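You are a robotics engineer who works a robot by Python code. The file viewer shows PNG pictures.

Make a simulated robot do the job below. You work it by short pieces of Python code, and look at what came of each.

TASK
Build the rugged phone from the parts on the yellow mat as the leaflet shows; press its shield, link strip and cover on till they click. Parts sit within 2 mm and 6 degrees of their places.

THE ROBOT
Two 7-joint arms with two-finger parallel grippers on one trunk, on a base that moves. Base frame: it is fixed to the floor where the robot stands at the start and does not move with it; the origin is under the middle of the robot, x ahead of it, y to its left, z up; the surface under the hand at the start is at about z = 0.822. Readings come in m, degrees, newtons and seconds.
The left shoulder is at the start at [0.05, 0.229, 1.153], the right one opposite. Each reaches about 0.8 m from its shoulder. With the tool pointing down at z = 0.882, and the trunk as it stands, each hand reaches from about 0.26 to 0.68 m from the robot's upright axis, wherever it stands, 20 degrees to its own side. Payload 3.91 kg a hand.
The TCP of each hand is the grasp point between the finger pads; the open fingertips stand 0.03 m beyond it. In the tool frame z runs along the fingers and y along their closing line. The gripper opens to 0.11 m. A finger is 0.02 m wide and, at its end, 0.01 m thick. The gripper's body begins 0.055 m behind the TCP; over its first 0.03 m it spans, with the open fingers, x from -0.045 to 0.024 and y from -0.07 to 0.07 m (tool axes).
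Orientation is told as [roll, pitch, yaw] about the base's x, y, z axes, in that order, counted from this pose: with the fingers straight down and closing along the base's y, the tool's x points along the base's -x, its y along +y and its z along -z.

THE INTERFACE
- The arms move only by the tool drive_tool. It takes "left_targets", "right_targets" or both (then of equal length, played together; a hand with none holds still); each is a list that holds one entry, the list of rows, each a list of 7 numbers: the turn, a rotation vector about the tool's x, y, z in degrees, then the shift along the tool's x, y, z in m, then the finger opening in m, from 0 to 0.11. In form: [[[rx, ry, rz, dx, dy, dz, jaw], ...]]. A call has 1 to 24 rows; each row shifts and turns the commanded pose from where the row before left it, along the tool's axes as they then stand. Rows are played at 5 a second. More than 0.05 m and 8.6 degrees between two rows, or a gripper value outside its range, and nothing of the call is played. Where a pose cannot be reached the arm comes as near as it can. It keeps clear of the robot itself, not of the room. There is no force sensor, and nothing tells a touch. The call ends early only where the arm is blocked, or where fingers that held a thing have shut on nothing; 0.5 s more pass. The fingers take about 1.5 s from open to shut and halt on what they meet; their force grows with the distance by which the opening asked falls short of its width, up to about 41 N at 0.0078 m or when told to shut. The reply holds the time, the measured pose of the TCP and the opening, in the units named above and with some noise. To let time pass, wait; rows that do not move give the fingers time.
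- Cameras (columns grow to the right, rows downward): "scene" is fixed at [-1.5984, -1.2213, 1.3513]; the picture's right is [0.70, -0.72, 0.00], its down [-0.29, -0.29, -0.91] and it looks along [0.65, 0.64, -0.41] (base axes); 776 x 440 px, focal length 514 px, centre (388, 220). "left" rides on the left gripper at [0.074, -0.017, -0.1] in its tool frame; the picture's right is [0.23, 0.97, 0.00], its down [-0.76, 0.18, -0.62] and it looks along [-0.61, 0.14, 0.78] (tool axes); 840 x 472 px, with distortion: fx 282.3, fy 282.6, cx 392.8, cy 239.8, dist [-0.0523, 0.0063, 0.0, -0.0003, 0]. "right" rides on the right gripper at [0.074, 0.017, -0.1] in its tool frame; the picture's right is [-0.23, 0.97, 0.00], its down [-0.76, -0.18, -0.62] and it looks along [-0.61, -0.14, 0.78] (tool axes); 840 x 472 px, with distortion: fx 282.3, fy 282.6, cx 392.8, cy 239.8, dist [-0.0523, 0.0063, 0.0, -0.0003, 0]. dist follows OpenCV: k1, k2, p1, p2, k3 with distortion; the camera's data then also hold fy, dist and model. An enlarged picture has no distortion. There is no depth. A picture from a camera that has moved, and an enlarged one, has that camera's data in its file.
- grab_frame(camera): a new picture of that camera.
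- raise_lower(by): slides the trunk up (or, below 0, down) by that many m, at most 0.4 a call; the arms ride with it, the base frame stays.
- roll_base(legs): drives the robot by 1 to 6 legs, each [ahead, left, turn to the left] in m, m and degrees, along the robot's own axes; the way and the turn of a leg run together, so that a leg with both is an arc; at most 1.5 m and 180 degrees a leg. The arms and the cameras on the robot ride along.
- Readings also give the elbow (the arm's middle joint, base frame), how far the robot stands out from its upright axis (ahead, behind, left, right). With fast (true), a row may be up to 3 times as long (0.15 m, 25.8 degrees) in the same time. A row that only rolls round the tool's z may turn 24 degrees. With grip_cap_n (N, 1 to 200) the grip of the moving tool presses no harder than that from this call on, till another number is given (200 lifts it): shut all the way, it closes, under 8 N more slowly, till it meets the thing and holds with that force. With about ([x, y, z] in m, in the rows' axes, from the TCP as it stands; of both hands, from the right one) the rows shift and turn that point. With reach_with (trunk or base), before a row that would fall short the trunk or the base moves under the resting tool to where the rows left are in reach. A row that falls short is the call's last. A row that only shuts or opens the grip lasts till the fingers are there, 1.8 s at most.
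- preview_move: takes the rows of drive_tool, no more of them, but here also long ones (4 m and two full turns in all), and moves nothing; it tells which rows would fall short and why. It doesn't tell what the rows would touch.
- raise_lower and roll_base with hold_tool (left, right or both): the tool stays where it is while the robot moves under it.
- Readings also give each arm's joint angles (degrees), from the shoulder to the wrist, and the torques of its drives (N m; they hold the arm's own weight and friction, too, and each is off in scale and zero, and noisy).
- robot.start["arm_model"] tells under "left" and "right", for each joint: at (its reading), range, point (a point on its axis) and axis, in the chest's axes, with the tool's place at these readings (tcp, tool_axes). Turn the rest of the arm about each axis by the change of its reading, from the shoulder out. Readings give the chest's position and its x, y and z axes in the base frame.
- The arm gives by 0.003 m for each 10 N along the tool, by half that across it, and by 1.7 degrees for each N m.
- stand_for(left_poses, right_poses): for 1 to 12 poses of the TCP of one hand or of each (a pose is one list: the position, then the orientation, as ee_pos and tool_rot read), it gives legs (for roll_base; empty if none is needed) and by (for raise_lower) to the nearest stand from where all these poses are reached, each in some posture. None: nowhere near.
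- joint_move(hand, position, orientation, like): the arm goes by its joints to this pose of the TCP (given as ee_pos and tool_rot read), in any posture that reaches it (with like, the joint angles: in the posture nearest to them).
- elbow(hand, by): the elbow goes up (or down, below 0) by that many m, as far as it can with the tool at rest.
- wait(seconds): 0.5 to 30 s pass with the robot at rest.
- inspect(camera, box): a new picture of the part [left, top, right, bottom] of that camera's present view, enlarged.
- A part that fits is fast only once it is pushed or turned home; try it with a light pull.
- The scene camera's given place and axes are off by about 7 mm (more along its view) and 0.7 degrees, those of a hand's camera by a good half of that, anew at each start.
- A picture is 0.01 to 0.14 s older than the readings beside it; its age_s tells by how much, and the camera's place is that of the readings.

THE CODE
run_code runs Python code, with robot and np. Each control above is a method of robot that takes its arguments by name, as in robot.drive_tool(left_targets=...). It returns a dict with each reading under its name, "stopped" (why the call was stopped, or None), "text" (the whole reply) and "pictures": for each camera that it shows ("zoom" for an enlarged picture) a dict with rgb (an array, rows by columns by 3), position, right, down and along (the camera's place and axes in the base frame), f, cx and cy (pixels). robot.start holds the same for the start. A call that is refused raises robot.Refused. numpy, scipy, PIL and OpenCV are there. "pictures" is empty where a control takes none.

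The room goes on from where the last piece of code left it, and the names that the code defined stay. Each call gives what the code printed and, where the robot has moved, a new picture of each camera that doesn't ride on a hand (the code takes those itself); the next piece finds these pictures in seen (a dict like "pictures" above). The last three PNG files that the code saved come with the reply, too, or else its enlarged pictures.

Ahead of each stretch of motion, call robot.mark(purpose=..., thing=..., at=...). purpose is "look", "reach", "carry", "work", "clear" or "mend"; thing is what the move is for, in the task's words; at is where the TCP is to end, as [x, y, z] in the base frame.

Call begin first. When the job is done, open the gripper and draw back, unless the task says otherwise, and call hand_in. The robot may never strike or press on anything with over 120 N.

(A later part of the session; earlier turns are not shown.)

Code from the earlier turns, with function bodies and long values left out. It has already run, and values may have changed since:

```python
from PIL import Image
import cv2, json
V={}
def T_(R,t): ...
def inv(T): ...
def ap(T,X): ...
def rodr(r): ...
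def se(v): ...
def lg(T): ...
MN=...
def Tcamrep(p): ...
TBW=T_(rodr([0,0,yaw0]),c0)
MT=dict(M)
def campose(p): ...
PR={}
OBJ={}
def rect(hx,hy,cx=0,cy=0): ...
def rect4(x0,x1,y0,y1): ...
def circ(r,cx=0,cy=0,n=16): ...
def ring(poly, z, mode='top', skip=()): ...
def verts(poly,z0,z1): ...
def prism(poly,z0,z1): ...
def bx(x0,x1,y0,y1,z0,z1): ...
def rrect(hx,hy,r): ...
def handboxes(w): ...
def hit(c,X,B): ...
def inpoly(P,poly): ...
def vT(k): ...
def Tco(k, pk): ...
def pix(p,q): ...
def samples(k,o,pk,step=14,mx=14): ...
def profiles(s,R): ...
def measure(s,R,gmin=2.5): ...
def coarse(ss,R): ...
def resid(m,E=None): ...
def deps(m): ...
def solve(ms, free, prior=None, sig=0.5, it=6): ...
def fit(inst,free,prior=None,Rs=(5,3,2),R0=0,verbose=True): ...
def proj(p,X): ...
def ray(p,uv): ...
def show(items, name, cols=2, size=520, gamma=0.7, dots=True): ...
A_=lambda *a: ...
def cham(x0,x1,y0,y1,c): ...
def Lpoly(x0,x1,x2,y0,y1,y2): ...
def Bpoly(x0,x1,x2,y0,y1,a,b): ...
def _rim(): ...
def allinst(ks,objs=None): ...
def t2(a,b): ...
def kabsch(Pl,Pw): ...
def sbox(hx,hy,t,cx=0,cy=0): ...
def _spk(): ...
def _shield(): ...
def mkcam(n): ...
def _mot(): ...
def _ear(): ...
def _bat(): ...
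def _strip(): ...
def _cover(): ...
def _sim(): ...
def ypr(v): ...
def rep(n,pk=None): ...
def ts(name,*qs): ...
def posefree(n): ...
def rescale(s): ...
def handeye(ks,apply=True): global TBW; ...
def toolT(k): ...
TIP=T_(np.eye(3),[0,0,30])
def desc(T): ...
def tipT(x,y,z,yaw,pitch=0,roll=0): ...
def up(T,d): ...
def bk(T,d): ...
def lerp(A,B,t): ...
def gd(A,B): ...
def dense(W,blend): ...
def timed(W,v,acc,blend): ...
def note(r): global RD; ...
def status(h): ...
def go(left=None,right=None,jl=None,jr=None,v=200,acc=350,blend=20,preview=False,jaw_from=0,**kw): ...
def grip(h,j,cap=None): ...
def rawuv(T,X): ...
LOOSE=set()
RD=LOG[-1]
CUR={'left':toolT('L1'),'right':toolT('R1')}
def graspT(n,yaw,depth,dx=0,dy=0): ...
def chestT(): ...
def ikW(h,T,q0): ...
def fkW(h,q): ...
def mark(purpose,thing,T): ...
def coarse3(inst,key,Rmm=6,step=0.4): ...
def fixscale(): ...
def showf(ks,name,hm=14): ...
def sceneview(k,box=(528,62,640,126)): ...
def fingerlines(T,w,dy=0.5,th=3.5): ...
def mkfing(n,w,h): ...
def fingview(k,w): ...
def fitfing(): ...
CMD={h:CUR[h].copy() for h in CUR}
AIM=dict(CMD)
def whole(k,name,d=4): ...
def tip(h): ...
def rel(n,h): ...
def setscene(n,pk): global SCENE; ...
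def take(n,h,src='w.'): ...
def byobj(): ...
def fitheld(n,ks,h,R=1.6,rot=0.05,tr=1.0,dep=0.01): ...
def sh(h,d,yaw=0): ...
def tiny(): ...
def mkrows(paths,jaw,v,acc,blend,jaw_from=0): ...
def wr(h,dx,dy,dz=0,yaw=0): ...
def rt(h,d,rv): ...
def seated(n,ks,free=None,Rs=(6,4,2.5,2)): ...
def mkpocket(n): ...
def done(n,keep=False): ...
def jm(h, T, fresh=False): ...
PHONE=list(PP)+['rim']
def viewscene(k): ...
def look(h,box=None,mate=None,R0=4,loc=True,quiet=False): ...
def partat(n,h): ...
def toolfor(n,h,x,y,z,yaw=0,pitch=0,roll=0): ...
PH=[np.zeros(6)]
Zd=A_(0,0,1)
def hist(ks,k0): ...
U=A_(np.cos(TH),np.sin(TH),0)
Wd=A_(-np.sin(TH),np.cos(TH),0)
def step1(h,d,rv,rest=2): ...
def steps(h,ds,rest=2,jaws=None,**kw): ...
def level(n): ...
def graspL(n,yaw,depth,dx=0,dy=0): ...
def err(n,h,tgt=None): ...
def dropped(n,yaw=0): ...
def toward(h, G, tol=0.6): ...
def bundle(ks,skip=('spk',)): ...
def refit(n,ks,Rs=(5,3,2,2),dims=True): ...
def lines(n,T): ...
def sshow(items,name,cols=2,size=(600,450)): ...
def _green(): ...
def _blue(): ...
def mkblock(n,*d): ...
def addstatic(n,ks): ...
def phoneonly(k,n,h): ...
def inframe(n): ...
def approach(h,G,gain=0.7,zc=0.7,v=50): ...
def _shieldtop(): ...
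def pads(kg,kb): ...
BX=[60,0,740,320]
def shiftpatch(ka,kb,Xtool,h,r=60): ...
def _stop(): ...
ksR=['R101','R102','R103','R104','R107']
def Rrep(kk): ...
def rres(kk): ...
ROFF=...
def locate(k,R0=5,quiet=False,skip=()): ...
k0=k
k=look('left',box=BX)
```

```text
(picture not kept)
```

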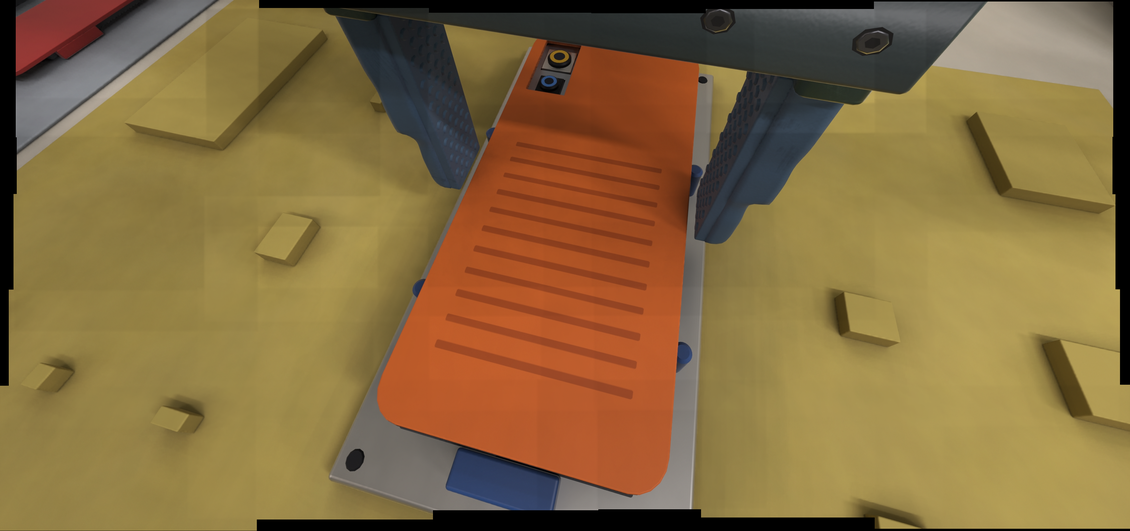

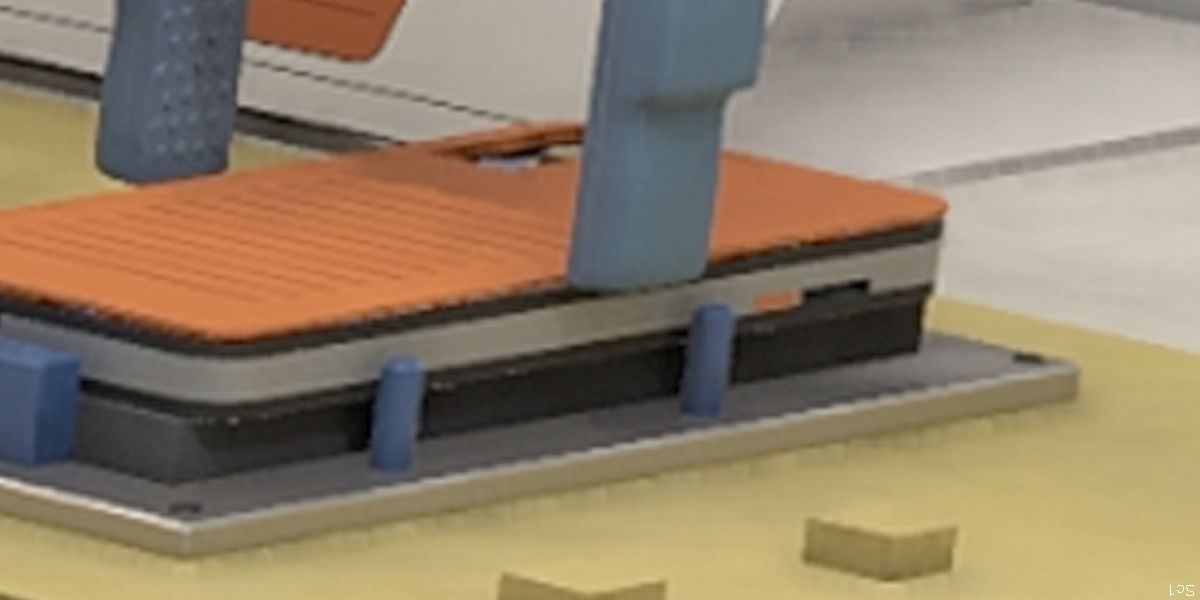

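```python
mark('work','cover',tipT(0.3,-0.3,4,0))
steps('left',[[1.2,0.2,3.8],[0,0,0]],jaws=[82,56],rest=0)
k0=k; k=look('left',box=BX); hist([k],k0); tq0=np.array(RD['left_joint torques'])
t=tip('left'); print(t)
if t[2]>6.5:
    dz=t[2]+2.5
    steps('left',[[1.0,0,-dz*.24]]+[[0,0,-dz*f] for f in(.22,.2,.18,.16)])
    k0=k; k=look('left',box=BX,R0=6); hist([k],k0); print(np.array(RD['left_joint torques'])-tq0)
    for z in (3.6,4.9):
        PR['p.cover']=A_(0,0,0.08,0.35,-0.3,z); seated('cover',[k],free=[2,3,4,5],Rs=(8,5,3,2)); inframe('cover')
sceneview('Sc2'); sshow([('Sc1',A_(0,-39,0),90),('Sc2',A_(0,-39,0),90)],'b',1,(1200,500))
```

```text
left read tip [-0.05 -0.36  8.57] ypr [0.09 0.   0.1 ] w 57.5 q [  88   13 -102   91  -92   78 -101] t 148.5
L115 n 143/154 med 0.33 in1 0.82 tip [-0.44 -0.37  8.18] ypr [0.01 0.12 0.03] | vs aim [ 0.51 -0.02 -0.25] [ 0.03  0.11 -0.05] | vs cmd [ 1.36 -0.46 -0.82] | frame yaw,x,y [ 0.06  0.2  -0.12]
L115 uwz act [ 1.05 -1.43  3.55] [ 0.11  0.03 -0.05] cmd [ 0.78 -0.91  3.8 ] [-0. -0.  0.] [13.73, 0.04, 6.23, 1.12, -0.09, -0.04, -0.04]
[-0.4426 -0.3677  8.1817]
left read tip [ 0.25 -0.56  3.87] ypr [-0.01 -0.1   0.  ] w 57.3 q [  88   13 -102   91  -93   78 -101] t 150.0
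L116 n 139/152 med 0.26 in1 0.89 tip [-0.3  0.2  4.2] ypr [ 0.01 -0.05 -0.04] | vs aim [-0.86  0.57  6.7 ] [-0.07 -0.17  0.  ] | vs cmd [0.44 0.11 5.87] | frame yaw,x,y [ 0.06  0.2  -0.12]
L116 uwz act [ 0.55  0.28 -3.99] [-0.19 -0.03  0.  ] cmd [  0.55  -0.9  -10.68] [-0. -0.  0.] [8.84, -0.74, 2.22, 0.41, -0.38, -0.64, -0.03]
[-4.89 -0.78 -4.01 -0.71 -0.29 -0.6   0.01]
fit n 75/75 med 0.32 in1 0.87
cover pos [ 0.28 -0.14  3.67] ypr [0.17 0.   0.  ] dim [80.99 39.    1.   41.5  75.6  16.55 33.48]
cover in frame [ 0.08 -0.02  3.67] [0.11 0.   0.  ]
fit n 75/75 med 0.32 in1 0.85
cover pos [ 0.28 -0.13  3.68] ypr [0.17 0.   0.  ] dim [80.99 39.    1.   41.5  75.6  16.55 33.48]
cover in frame [ 0.08 -0.02  3.68] [0.11 0.   0.  ]
at 150 s; pictures: scene, z.png, b.png
```

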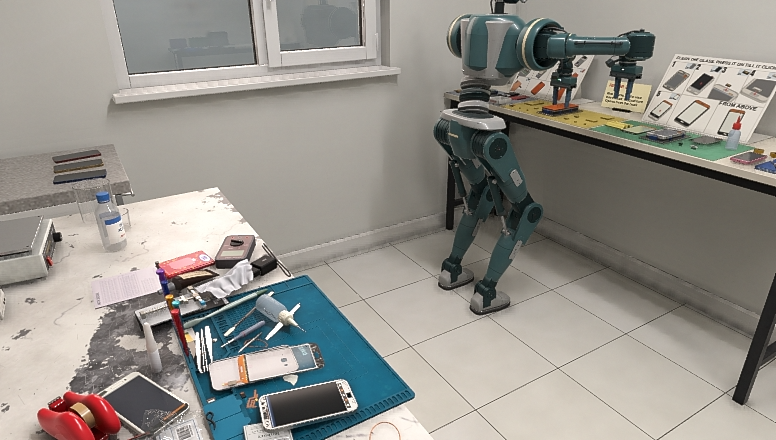

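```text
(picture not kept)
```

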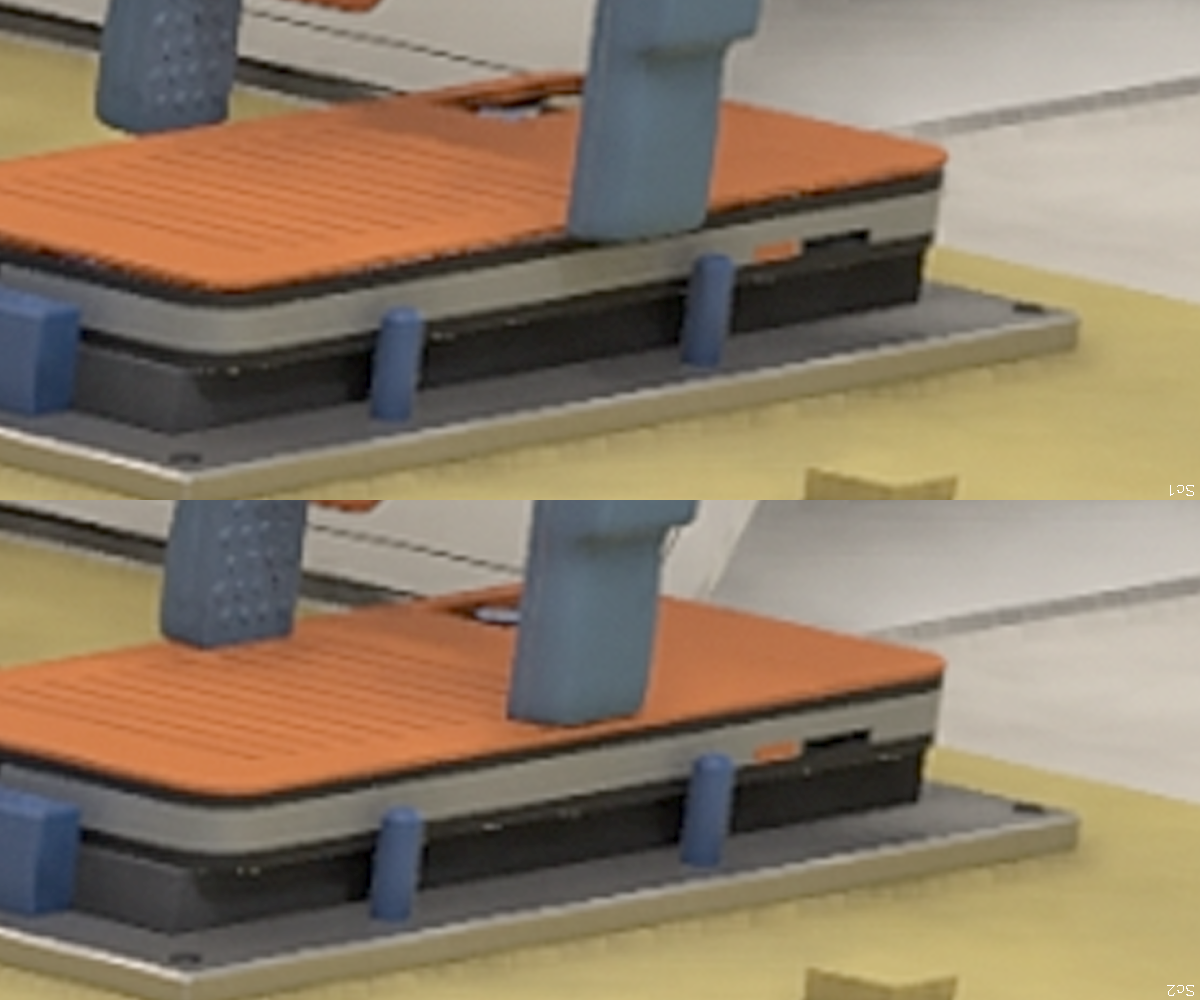

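```python
X=A_(54,-39,-6); cand=[]
for kk in V:
    if kk[0] in 'LR' and 'T' in V[kk]:
        p=V[kk]; c=p['T'][:3,3]; q=ap(inv(p['T']),X)
        if q[2]>20 and c[1]<-60:
            u,v=proj(p,X)[0]; H,W=p['rgb'].shape[:2]
            if 30<u<W-30 and 30<v<H-30 and p['rgb'][int(v),int(u)].max()>0:
                d=c-X; cand.append((kk,np.round(c).tolist(),round(float(np.degrees(np.arctan2(-d[1],d[2]))),1),round(p['f']/q[2],1)))
for c in cand: print(c)
```

```text
('R0', [-231.0, -203.0, 408.0], 21.6, np.float64(3.4))
('Rf', [-231.0, -203.0, 410.0], 21.5, np.float64(3.3))
('R1', [-104.0, -278.0, 408.0], 30.0, np.float64(4.4))
('R3', [-48.0, -179.0, 190.0], 35.4, np.float64(9.6))
('R6', [-48.0, -178.0, 190.0], 35.4, np.float64(9.5))
('R9', [-48.0, -178.0, 190.0], 35.4, np.float64(9.5))
('R14', [-48.0, -178.0, 190.0], 35.4, np.float64(9.5))
('R47', [-48.0, -178.0, 190.0], 35.4, np.float64(9.5))
('R54', [-15.0, -104.0, 118.0], 27.6, np.float64(14.0))
('R55', [-15.0, -103.0, 107.0], 29.4, np.float64(15.1))
('R98', [-14.0, -78.0, 112.0], 18.6, np.float64(13.0))
('R99', [-14.0, -78.0, 104.0], 19.7, np.float64(13.6))
('R100', [-14.0, -78.0, 104.0], 19.7, np.float64(13.6))
at 150 s; pictures: none, as the robot has not moved
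```

```python
def side(kk,x0,x1,z0,z1,y,res=0.04,gamma=0.6,ph=None,grid=True):
    p=V[kk]; Ph=se(ph if ph is not None else PR.get('ph.'+kk,np.zeros(6)))
    xs=np.arange(x0,x1,res); zs=np.arange(z1,z0,-res); Xg,Zg=np.meshgrid(xs,zs)
    uv=proj(p,ap(Ph,np.c_[Xg.ravel(),np.full(Xg.size,y),Zg.ravel()])).reshape(Xg.shape+(2,)).astype(np.float32)
    im=cv2.remap(p['rgb'],uv[...,0],uv[...,1],cv2.INTER_CUBIC); im=(255*(im/255.)**gamma).astype(np.uint8)
    if grid:
        for x in range(int(np.ceil(x0)),int(x1)):
            c=int(round((x-x0)/res)); im[:(10 if x%5==0 else 5),c]=(0,255,255)
            if x%5==0: cv2.putText(im,str(x),(c-8,22),0,0.4,(0,255,255),1)
        for z in range(int(np.ceil(z0))+1,int(z1)):
            r=int(round((z1-z)/res)); im[r,::25]=(0,255,255); cv2.putText(im,str(z),(2,r+4),0,0.35,(0,255,255),1)
    cv2.putText(im,kk,(40,40),0,0.5,(255,255,255),1); return im
Image.fromarray(np.vstack([side(kk,26,74,-12,1,-39) for kk in('R3','R54','R55','R99')])).save('b.png')
Image.fromarray(np.vstack([side(kk,26,74,-12,5,-39,ph=PH[0]) for kk in('Sc2',)])).save('a.png')
```

```text
at 150 s; pictures: b.png, a.png
```

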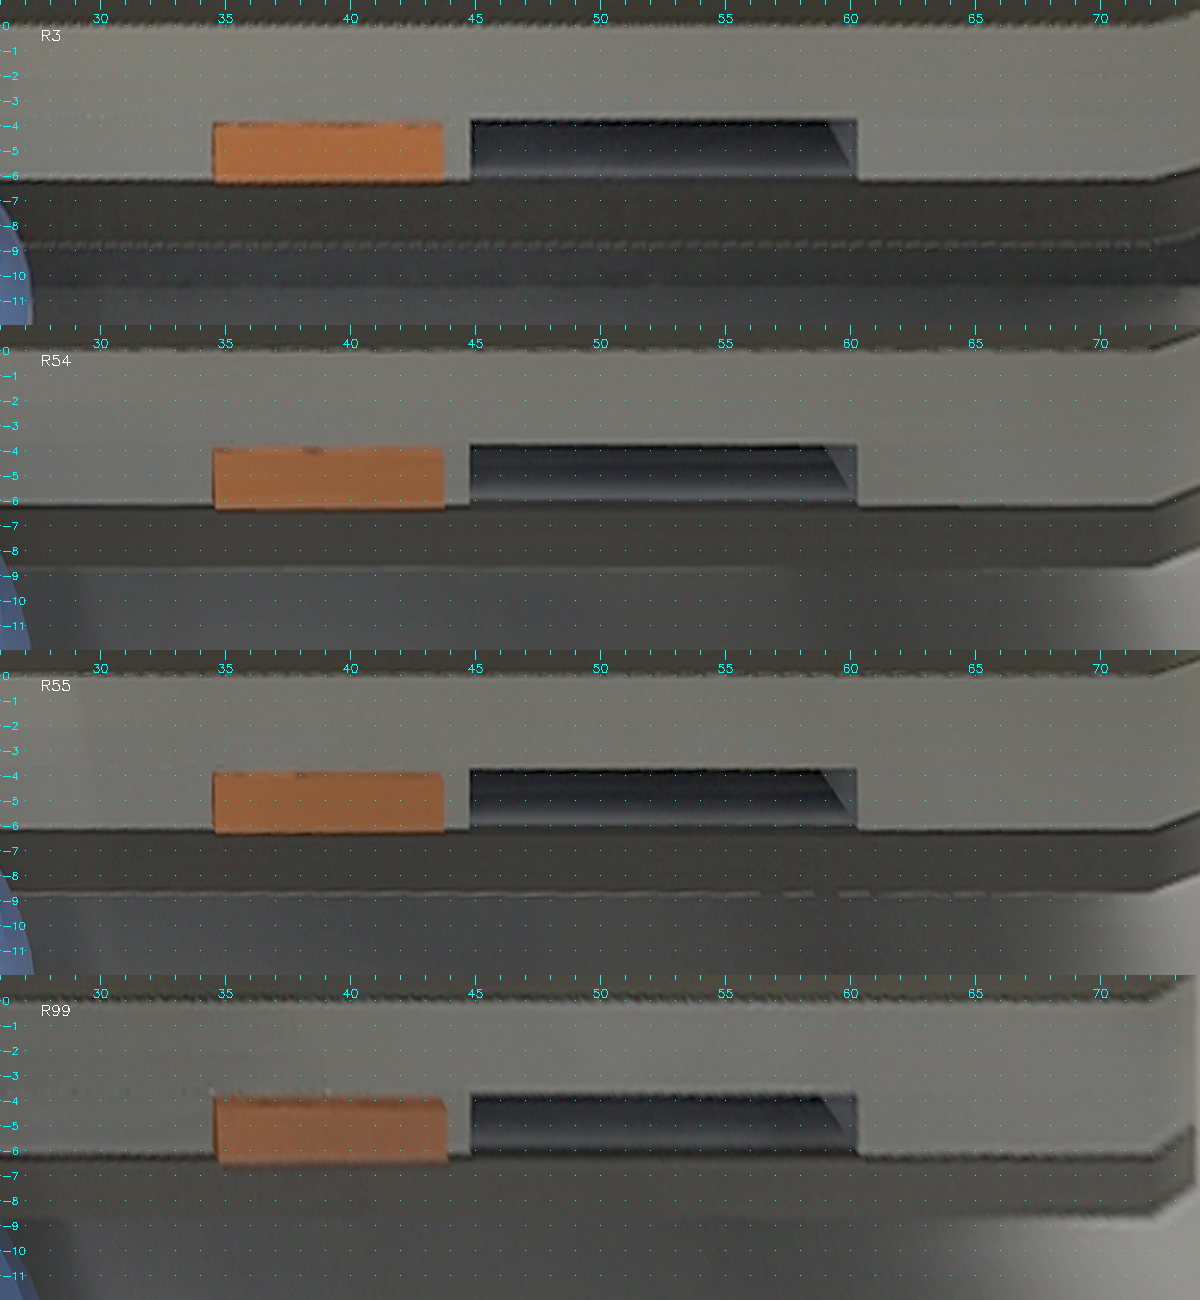

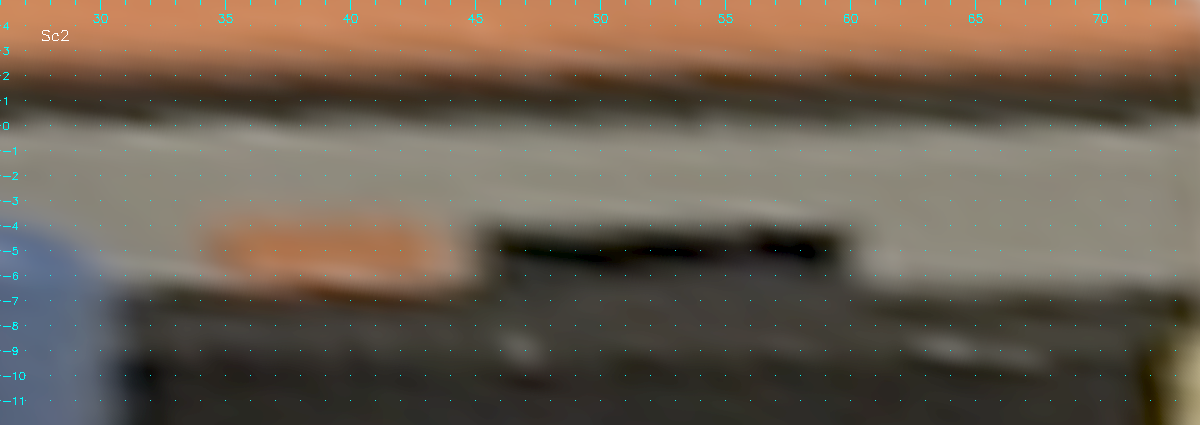

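```python
rep('sim'); Xs=PR['w.sim'][3:]; cand=[]
for kk in V:
    if kk[0] in 'LR' and 'T' in V[kk]:
        p=V[kk]; q=ap(inv(p['T']),Xs)
        if q[2]>20:
            u,v=proj(p,Xs)[0]; H,W=p['rgb'].shape[:2]
            if 100<u<W-100 and 100<v<H-100 and p['rgb'][int(v),int(u)].max()>0: cand.append(kk); print(kk,np.round(p['T'][:3,3]))
show([(kk,Xs,22) for kk in cand[-6:]],'b',3,450,dots=False)
Gm=graspL('sim',90,2.6,0,-19.3); print(desc(Gm))
C0=CUR['left'].copy(); CUR['left']=up(C0,-6.7)
PS=[up(C0,24),lerp(up(C0,30),up(Gm,48),0.85),up(Gm,26),up(Gm,11)]
go(left=PS,jl=27,preview=True); CUR['left']=C0
```

```text
sim pos [-93.49 210.35 -16.27] ypr [-0.01  0.    0.  ] dim [ 7.42 12.95  1.6   1.8   8.47  1.59  0.68  1.82 -4.5   4.53 -4.21  8.29  0.14]
L0 [-319.  136.  416.]
R0 [-231. -203.  408.]
Lf [-319.  137.  418.]
L1 [-104.   72.  416.]
L2 [ 95. -45. 126.]
L4 [ 94. -20.  83.]
L23 [-14. 150. 124.]
L24 [-15. 151. 119.]
L25 [-16. 152. 115.]
L26 [-17. 152. 115.]
L27 [ 10.  26. 139.]
L28 [  9.  26. 134.]
L29 [  9.  26. 134.]
L30 [  9.  25. 134.]
L31 [ 11.  25. 134.]
L32 [ 10.  23. 134.]
L33 [ 10.  24. 134.]
L34 [ 10.  23. 134.]
L35 [ 11.  25. 134.]
L36 [ 11.  23. 134.]
L37 [ 10.  24. 135.]
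L38 [ 11.  25. 135.]
L39 [ 11.  25. 135.]
L40 [-24. 122. 125.]
L41 [-23. 122. 116.]
L53 [-17. 219. 221.]
tip [-93.49 191.05 -18.87] ypr [89.99  0.    0.  ]
18 rows: every row is in reach
at 150 s; pictures: scene, b.png
```

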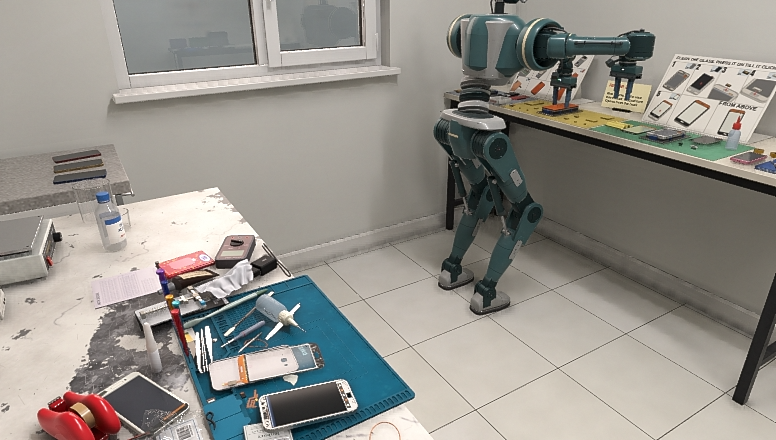

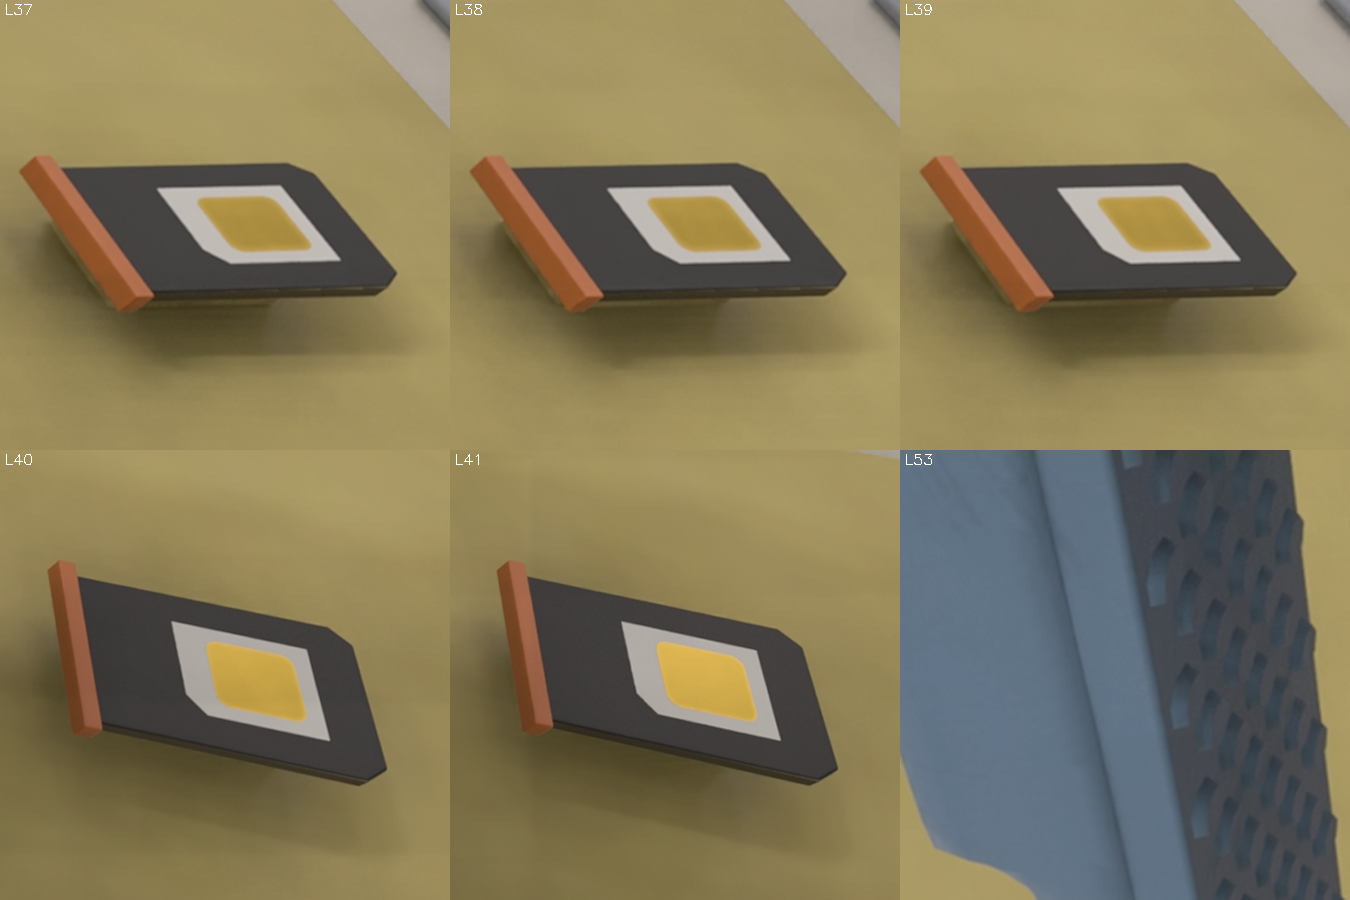

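```python
mark('reach','SIM tray',Gm)
CUR['left']=up(C0,-6.7)
go(left=PS,jl=27,jaw_from=2,blend=14)
PR['pf.cover']=lg(inv(se(PH[0]))@se(PR['p.cover']))
k=look('left',box=BX,R0=6); byobj(); rel('sim','left')
whole(k,'a')
sceneview('Sc3'); sshow([('Sc1',A_(0,-39,0),90),('Sc2',A_(0,-39,0),90),('Sc3',A_(0,-39,0),90)],'b',1,(1200,400))
```

```text
left read tip [-94.25 190.34  -6.43] ypr [89.99  0.    0.  ] w 26.6 q [  86   53 -106  127 -104   77  -13] t 153.7
L117 n 172/172 med 0.29 in1 0.97 tip [-94.51 190.89  -7.37] ypr [90.02 -0.09  0.03] | vs aim [-1.01 -0.16  0.5 ] [0.09 0.03 0.03] | vs cmd [-0.14  0.16 -0.37] | frame yaw,x,y [ 0.06  0.2  -0.12]
{'mat': (54, 0.41), 'sim': (118, 0.23)}
tool in sim tip [ -1.01 -19.46   8.9 ] ypr [90.03 -0.09  0.03]
at 154 s; pictures: scene, z.png, a.png, b.png
```

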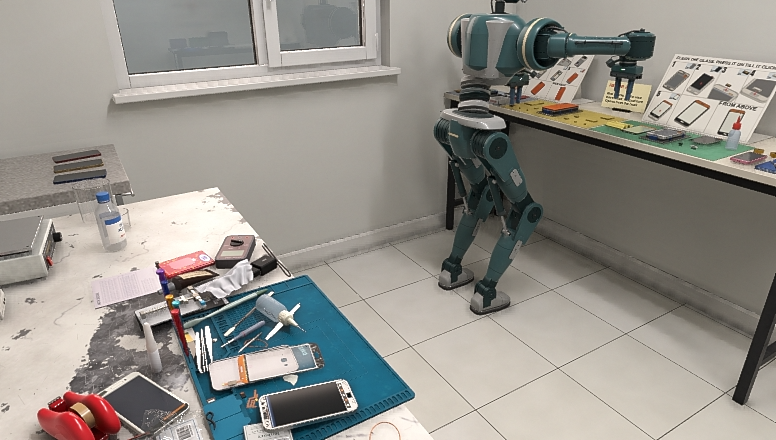

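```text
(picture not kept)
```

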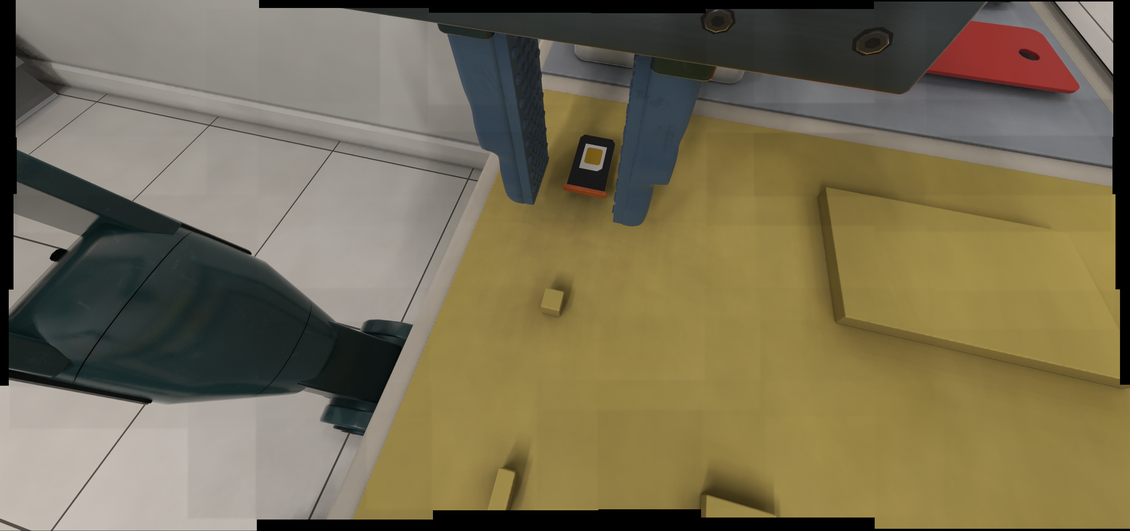

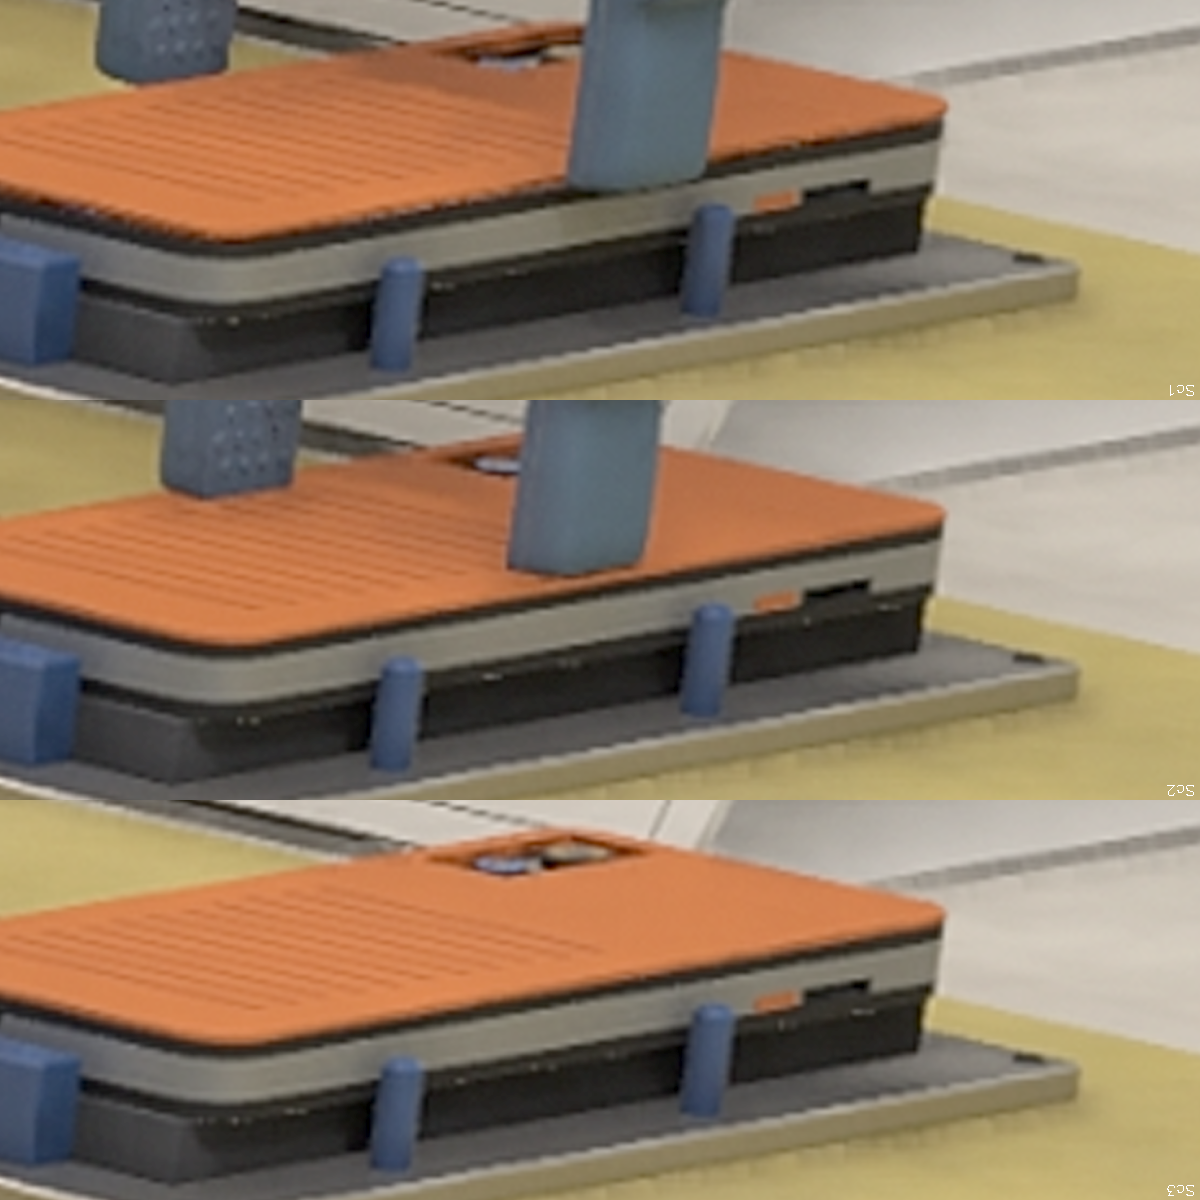

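```python
show([(k,Xs+A_(0,-8,0),20)],'a',1,700,dots=False); show([(k,Xs+A_(0,-4,0),16)],'b',1,700)
```

```text
at 154 s; pictures: a.png, b.png
```

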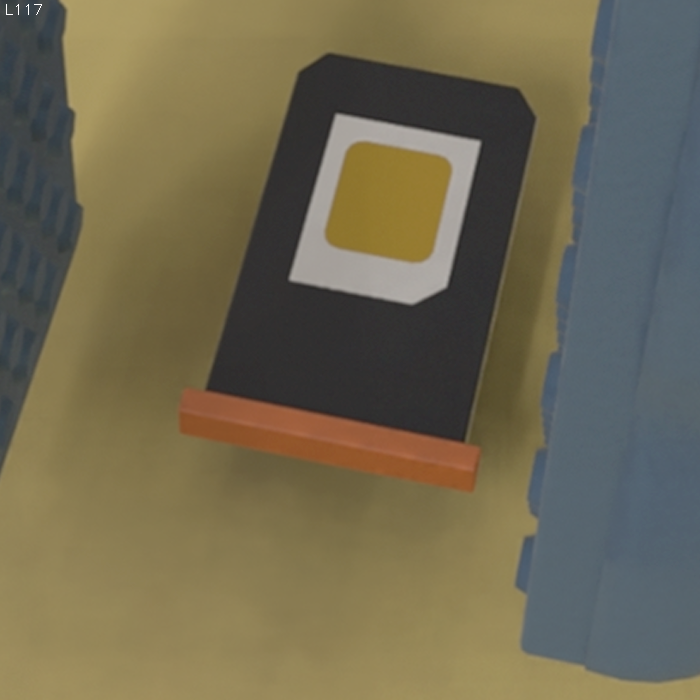

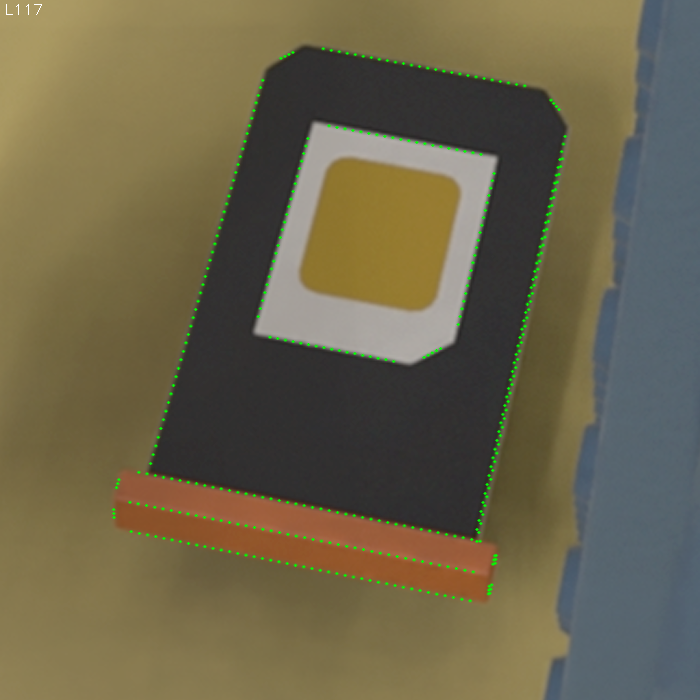

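```python
steps('left',[[0.9,0.2,-4.8],[0,0,-3.9],[0,0,-2.4]])
k0=k; k=look('left',box=BX); rel('sim','left'); hist([k],k0)
show([(k,Xs+A_(0,-10,0),22)],'a',1,700,dots=False)
```

```text
left read tip [-91.26 190.73 -17.73] ypr [89.99  0.1   0.  ] w 26.6 q [  85   53 -106  126 -105   76  -14] t 154.8
L118 n 173/173 med 0.16 in1 0.97 tip [-92.26 191.03 -17.74] ypr [90.03  0.05  0.  ] | vs aim [ 1.34 -0.06  0.72] [-0.14 -0.03  0.01] | vs cmd [1.16 0.1  0.35] | frame yaw,x,y [ 0.06  0.2  -0.12]
tool in sim tip [  1.23 -19.32  -1.48] ypr [90.04  0.05  0.  ]
L118 uwz act [  1.34  -1.79 -10.38] [-0.1   0.11  0.01] cmd [  0.65  -0.7  -11.1 ] [ 0. -0.  0.] [9.99, 0.36, 5.07, 2.51, -0.14, -0.03, -0.03]
at 155 s; pictures: scene, z.png, a.png
```

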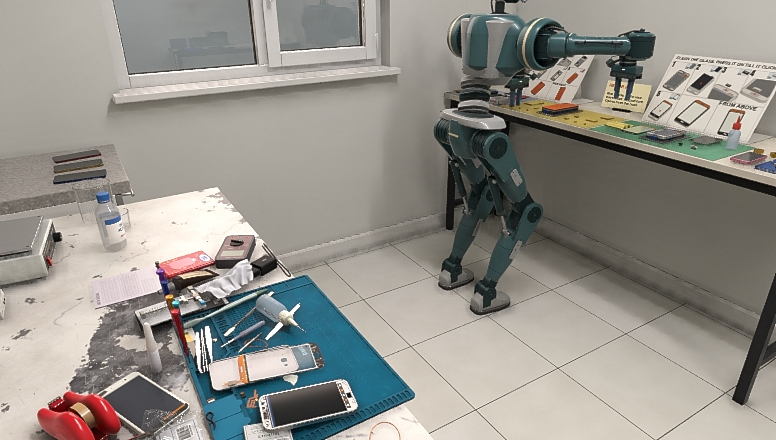

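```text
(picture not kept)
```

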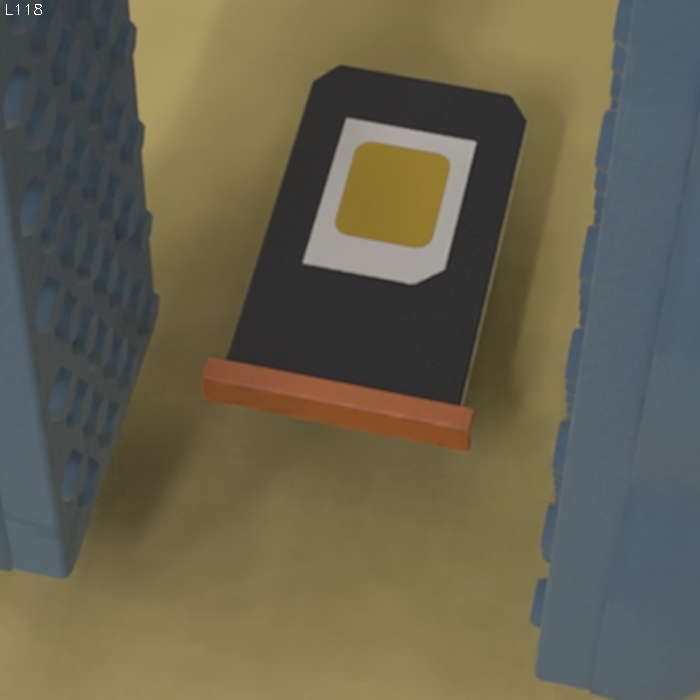

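```python
steps('left',[[-1.0,0.2,-0.9]])
k0=k; k=look('left',box=BX); rel('sim','left'); hist([k],k0)
```

```text
left read tip [-93.67 192.08 -18.23] ypr [89.99  0.1   0.  ] w 26.6 q [  84   53 -106  126 -106   76  -14] t 155.5
L119 n 171/171 med 0.22 in1 0.92 tip [-93.22 191.52 -18.85] ypr [90.04 -0.05  0.06] | vs aim [ 0.04  0.28 -0.21] [0.1  0.06 0.  ] | vs cmd [1.21 0.39 0.15] | frame yaw,x,y [ 0.06  0.2  -0.12]
tool in sim tip [  0.27 -18.83  -2.58] ypr [90.05 -0.05  0.06]
L119 uwz act [-0.11  1.02 -1.11] [ 0.1  -0.05  0.  ] cmd [-0.35  0.96 -0.9 ] [-0. -0.  0.] [9.82, 0.94, 5.08, 2.39, -0.08, -0.04, -0.04]
at 156 s; pictures: scene, z.png
```

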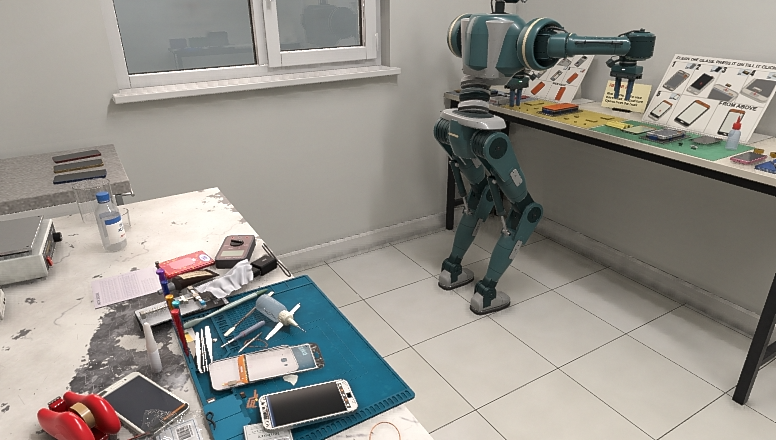

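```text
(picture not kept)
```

```python
Tb=CUR['left'].copy()
grip('left',13.5,cap=6)
LOOSE.add('sim'); k0=k; k=look('left',box=BX,R0=0); hist([k],k0)
PR['w0.sim']=PR['w.sim'].copy(); Tl=CUR['left'].copy(); CUR['left']=Tb
take('sim','left'); viewscene(k)
fitheld('sim',[k],'left',R=1.2,rot=0.5,dep=0.2)
show([(k,ap(Tl@se(PR['@l.sim']),[0,-6,0]),20)],'a',1,800)
```

```text
left read tip [-93.67 192.08 -18.23] ypr [89.99  0.1   0.  ] w 16.8 q [  84   53 -106  126 -106   76  -14] t 157.1
L120 n 49/49 med 0.20 in1 1.00 tip [-93.31 191.55 -18.85] ypr [90.05 -0.06  0.06] | vs aim [-0.05  0.32 -0.2 ] [0.1  0.06 0.01] | vs cmd [1.11 0.42 0.15] | frame yaw,x,y [ 0.06  0.2  -0.12]
L120 uwz act [-0.02  0.09  0.  ] [ 0.01 -0.    0.01] cmd [0. 0. 0.] [0. 0. 0.] [9.8, 0.46, 5.05, 2.37, -0.12, -0.07, -0.03]
held n 72/74 med 0.19 in1 1.00 | tool in part tip [  0.05 -19.06  -2.38] ypr [89.56  0.87  0.03]
part in frame [-93.41 210.75 -16.17] ypr [0.41 0.03 0.92]
at 157 s; pictures: scene, z.png, a.png
```

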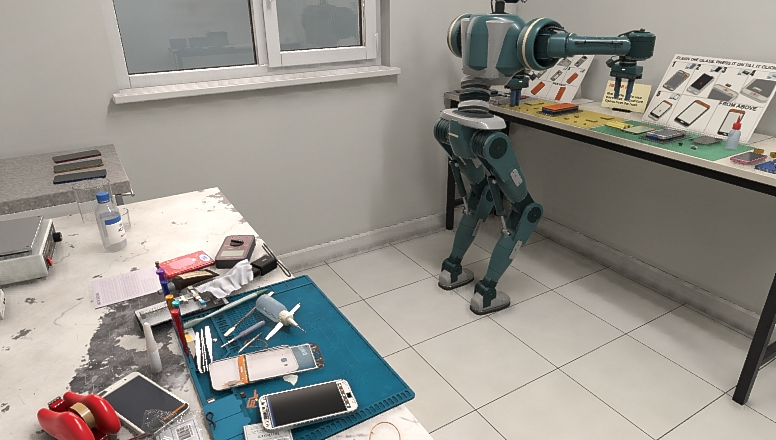

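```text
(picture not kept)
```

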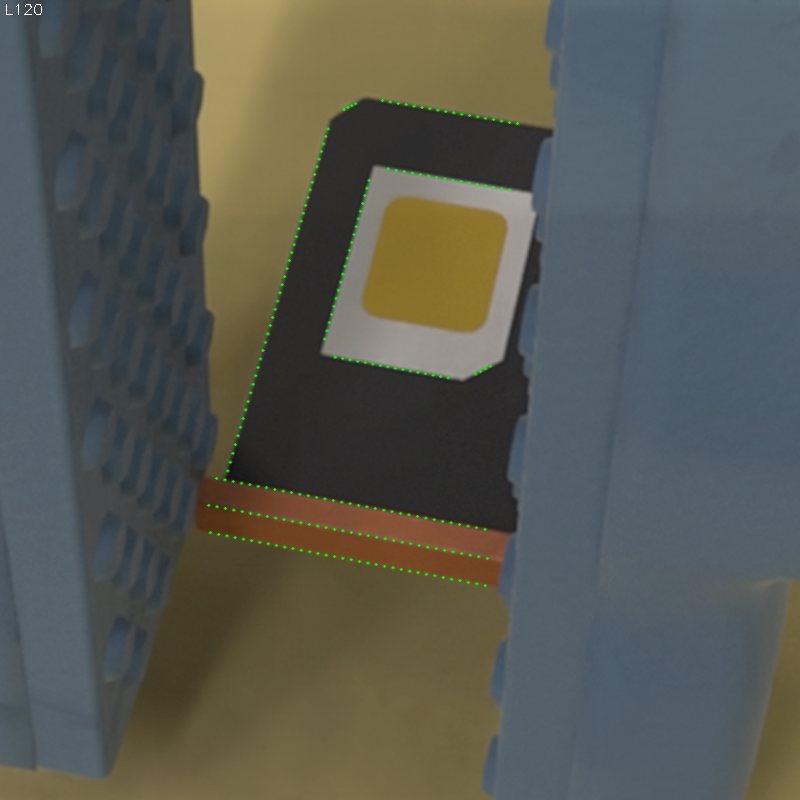

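```python
FL=T_(np.eye(3),[0,-13.75,-0.55]); S0=inv(Tb)@se(PR['w0.sim'])
def fitsim(ks,sy=0.06,verbose=True,Rs=(8,5,3,2)):
    pk='@l.sim'
    out=fit([(kk,'sim',pk) for kk in ks],{pk:None},prior=lambda:lg(inv(S0@FL)@se(PR[pk])@FL)/np.r_[3,0.15,3,1,sy,sy],Rs=Rs,verbose=False)
    print('held',out,'change at flange',np.round(lg(inv(S0@FL)@se(PR[pk])@FL),2))
fitsim([k])
PR['wall']=A_(44.8,60.3,-3.72,-6.12,34.5,43.65,-3.9,3.68)
def _wall():
    a,b,zt,zb,c,d,zm,zc=PR['wall']; n=[0,-1,0]; u=[0,0,1]; y=-39
    E=[np.r_[x0,y,z0,x1,y,z1,n,n,0] for x0,z0,x1,z1 in[(-70,0,0,0),(0,0,40,0),(40,0,70,0),(-40,zb,16,zb),(27,zb,c-.5,zb),(b+.5,zb,70,zb),(a+.3,zt,b-.3,zt),(a,zt-.2,a,zb+.3),(b,zt-.2,b,zb+.3),(c,zm-.2,c,zb+.3)]]
    E+=[np.r_[x0,y0,zc,x1,y1,zc,u,u,0] for x0,y0,x1,y1 in[(-68,39,0,39),(0,39,68,39),(81,-27,81,27),(-81,-27,-81,27)]]
    return np.array(E,float),[bx(-80,80,-38.7,38.7,-8.5,3.4)],None
OBJ['wall']=_wall
if 'wall' not in PHONE: PHONE.append('wall')
setscene('wall',None); setscene('cover','gone')
for kk in('R54','R55','R47','R99'):
    if 'ph.'+kk not in PR: print('no ph',kk)
_w=OBJ['wall']; OBJ['wall']=lambda:(_w()[0][:10],[],None)
fit([(kk,'wall','ph.'+kk if 'ph.'+kk in PR else None) for kk in('R3','R54','R55','R47','R99')],{'wall':[0,1,2,3,4]},Rs=(3,2)); print(np.round(PR['wall'],2)); OBJ['wall']=_w
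SX=PR['wall'][:2].mean(); SZ=PR['wall'][2:4].mean()
def simerr():
    W=inv(se(PH[0]))@CUR['left']@se(PR['@l.sim']); n=ap(W,[0,12.95,-0.9]); f=ap(W,[0,-12.95,-0.9])
    print('nose dx %.2f in %.2f dz %.2f | root dx %.2f in %.2f dz %.2f | ypr'%(n[0]-SX,n[1]+39,n[2]-SZ,f[0]-SX,f[1]+39,f[2]-SZ),np.round(ypr(lg(W)),2)); return n-[SX,-39,SZ],f-[SX,-39,SZ]
G=toolfor('sim','left',SX,-39-12.95-5.5,SZ+0.9); print(desc(G))
PC=[up(CUR['left'],44),sh('left',[0,0,0])]; PC[1]=T_(np.eye(3),[0,-5,32])@G; PC+=[T_(np.eye(3),[0,-3,8])@G,G]
go(left=PC,preview=True,blend=14)
```

```text
held n 72/74 med 0.17 in1 1.00 change at flange [ 1.06 -0.    0.47  0.21  0.06  0.04]
fit n 347/347 med 0.13 in1 1.00
[44.76 60.29 -3.73 -6.13 34.44 43.65 -3.9   3.68]
tip [ 52.82 -76.44  -6.56] ypr [89.64  1.01  0.06]
15 rows: every row is in reach
at 157 s; pictures: scene
```

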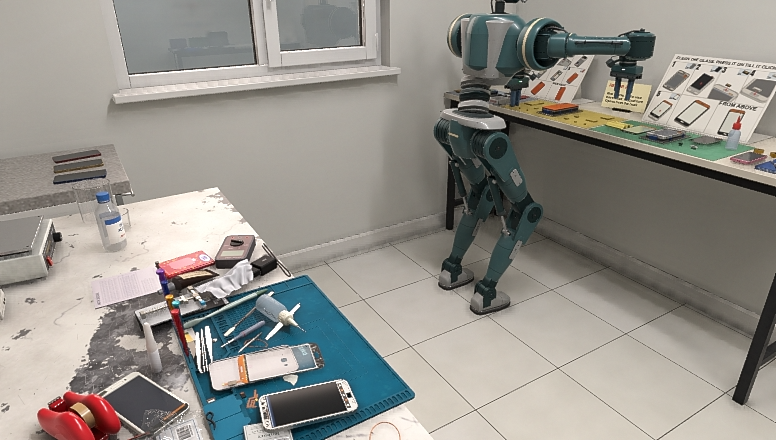

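```python
mark('carry','SIM tray',toolfor('sim','left',SX,-39-12.95+21,SZ+0.9))
go(left=PC,blend=14,v=170,acc=300)
k=look('left',box=BX,R0=6); byobj(); fitsim([k],Rs=(14,8,5,3,2)); simerr()
whole(k,'a'); show([(k,A_(52.5,-48,-5),20)],'b',1,900)
```

```text
left read tip [ 53.08 -75.98  -6.23] ypr [90.09  0.9   0.1 ] w 16.8 q [ 83  -4 -98  63 -92  79 -22] t 160.4
L121 n 299/319 med 0.56 in1 0.74 tip [ 53.39 -76.42  -7.05] ypr [90.03  0.97  0.18] | vs aim [ 0.56  0.02 -0.5 ] [0.04 0.13 0.39] | vs cmd [ 1.41  0.2  -0.72] | frame yaw,x,y [ 0.03  0.25 -0.15]
{'screw': (19, 0.32), 'mat': (33, 1.18), 'bkA': (74, 0.69), 'bkB': (71, 0.52), 'bkC': (64, 0.64), 'wall': (38, 0.28)}
held n 70/74 med 0.15 in1 0.96 change at flange [1.09 0.   0.37 0.18 0.07 0.04]
nose dx 0.33 in -5.41 dz -0.45 | root dx 0.47 in -31.31 dz -0.49 | ypr [0.32 0.13 0.07]
at 160 s; pictures: scene, z.png, a.png, b.png
```

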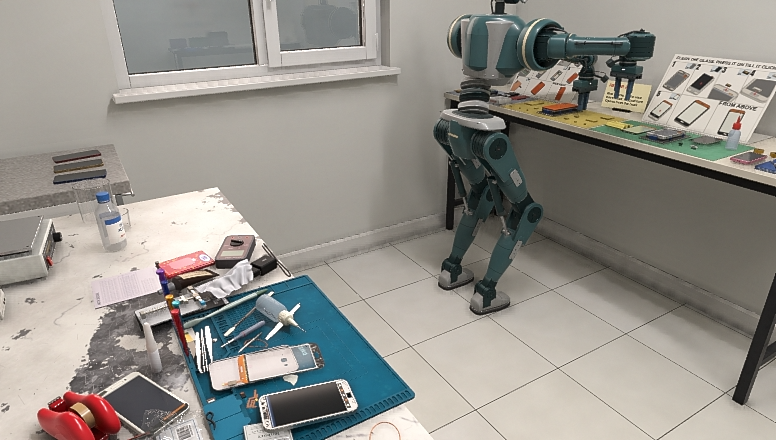

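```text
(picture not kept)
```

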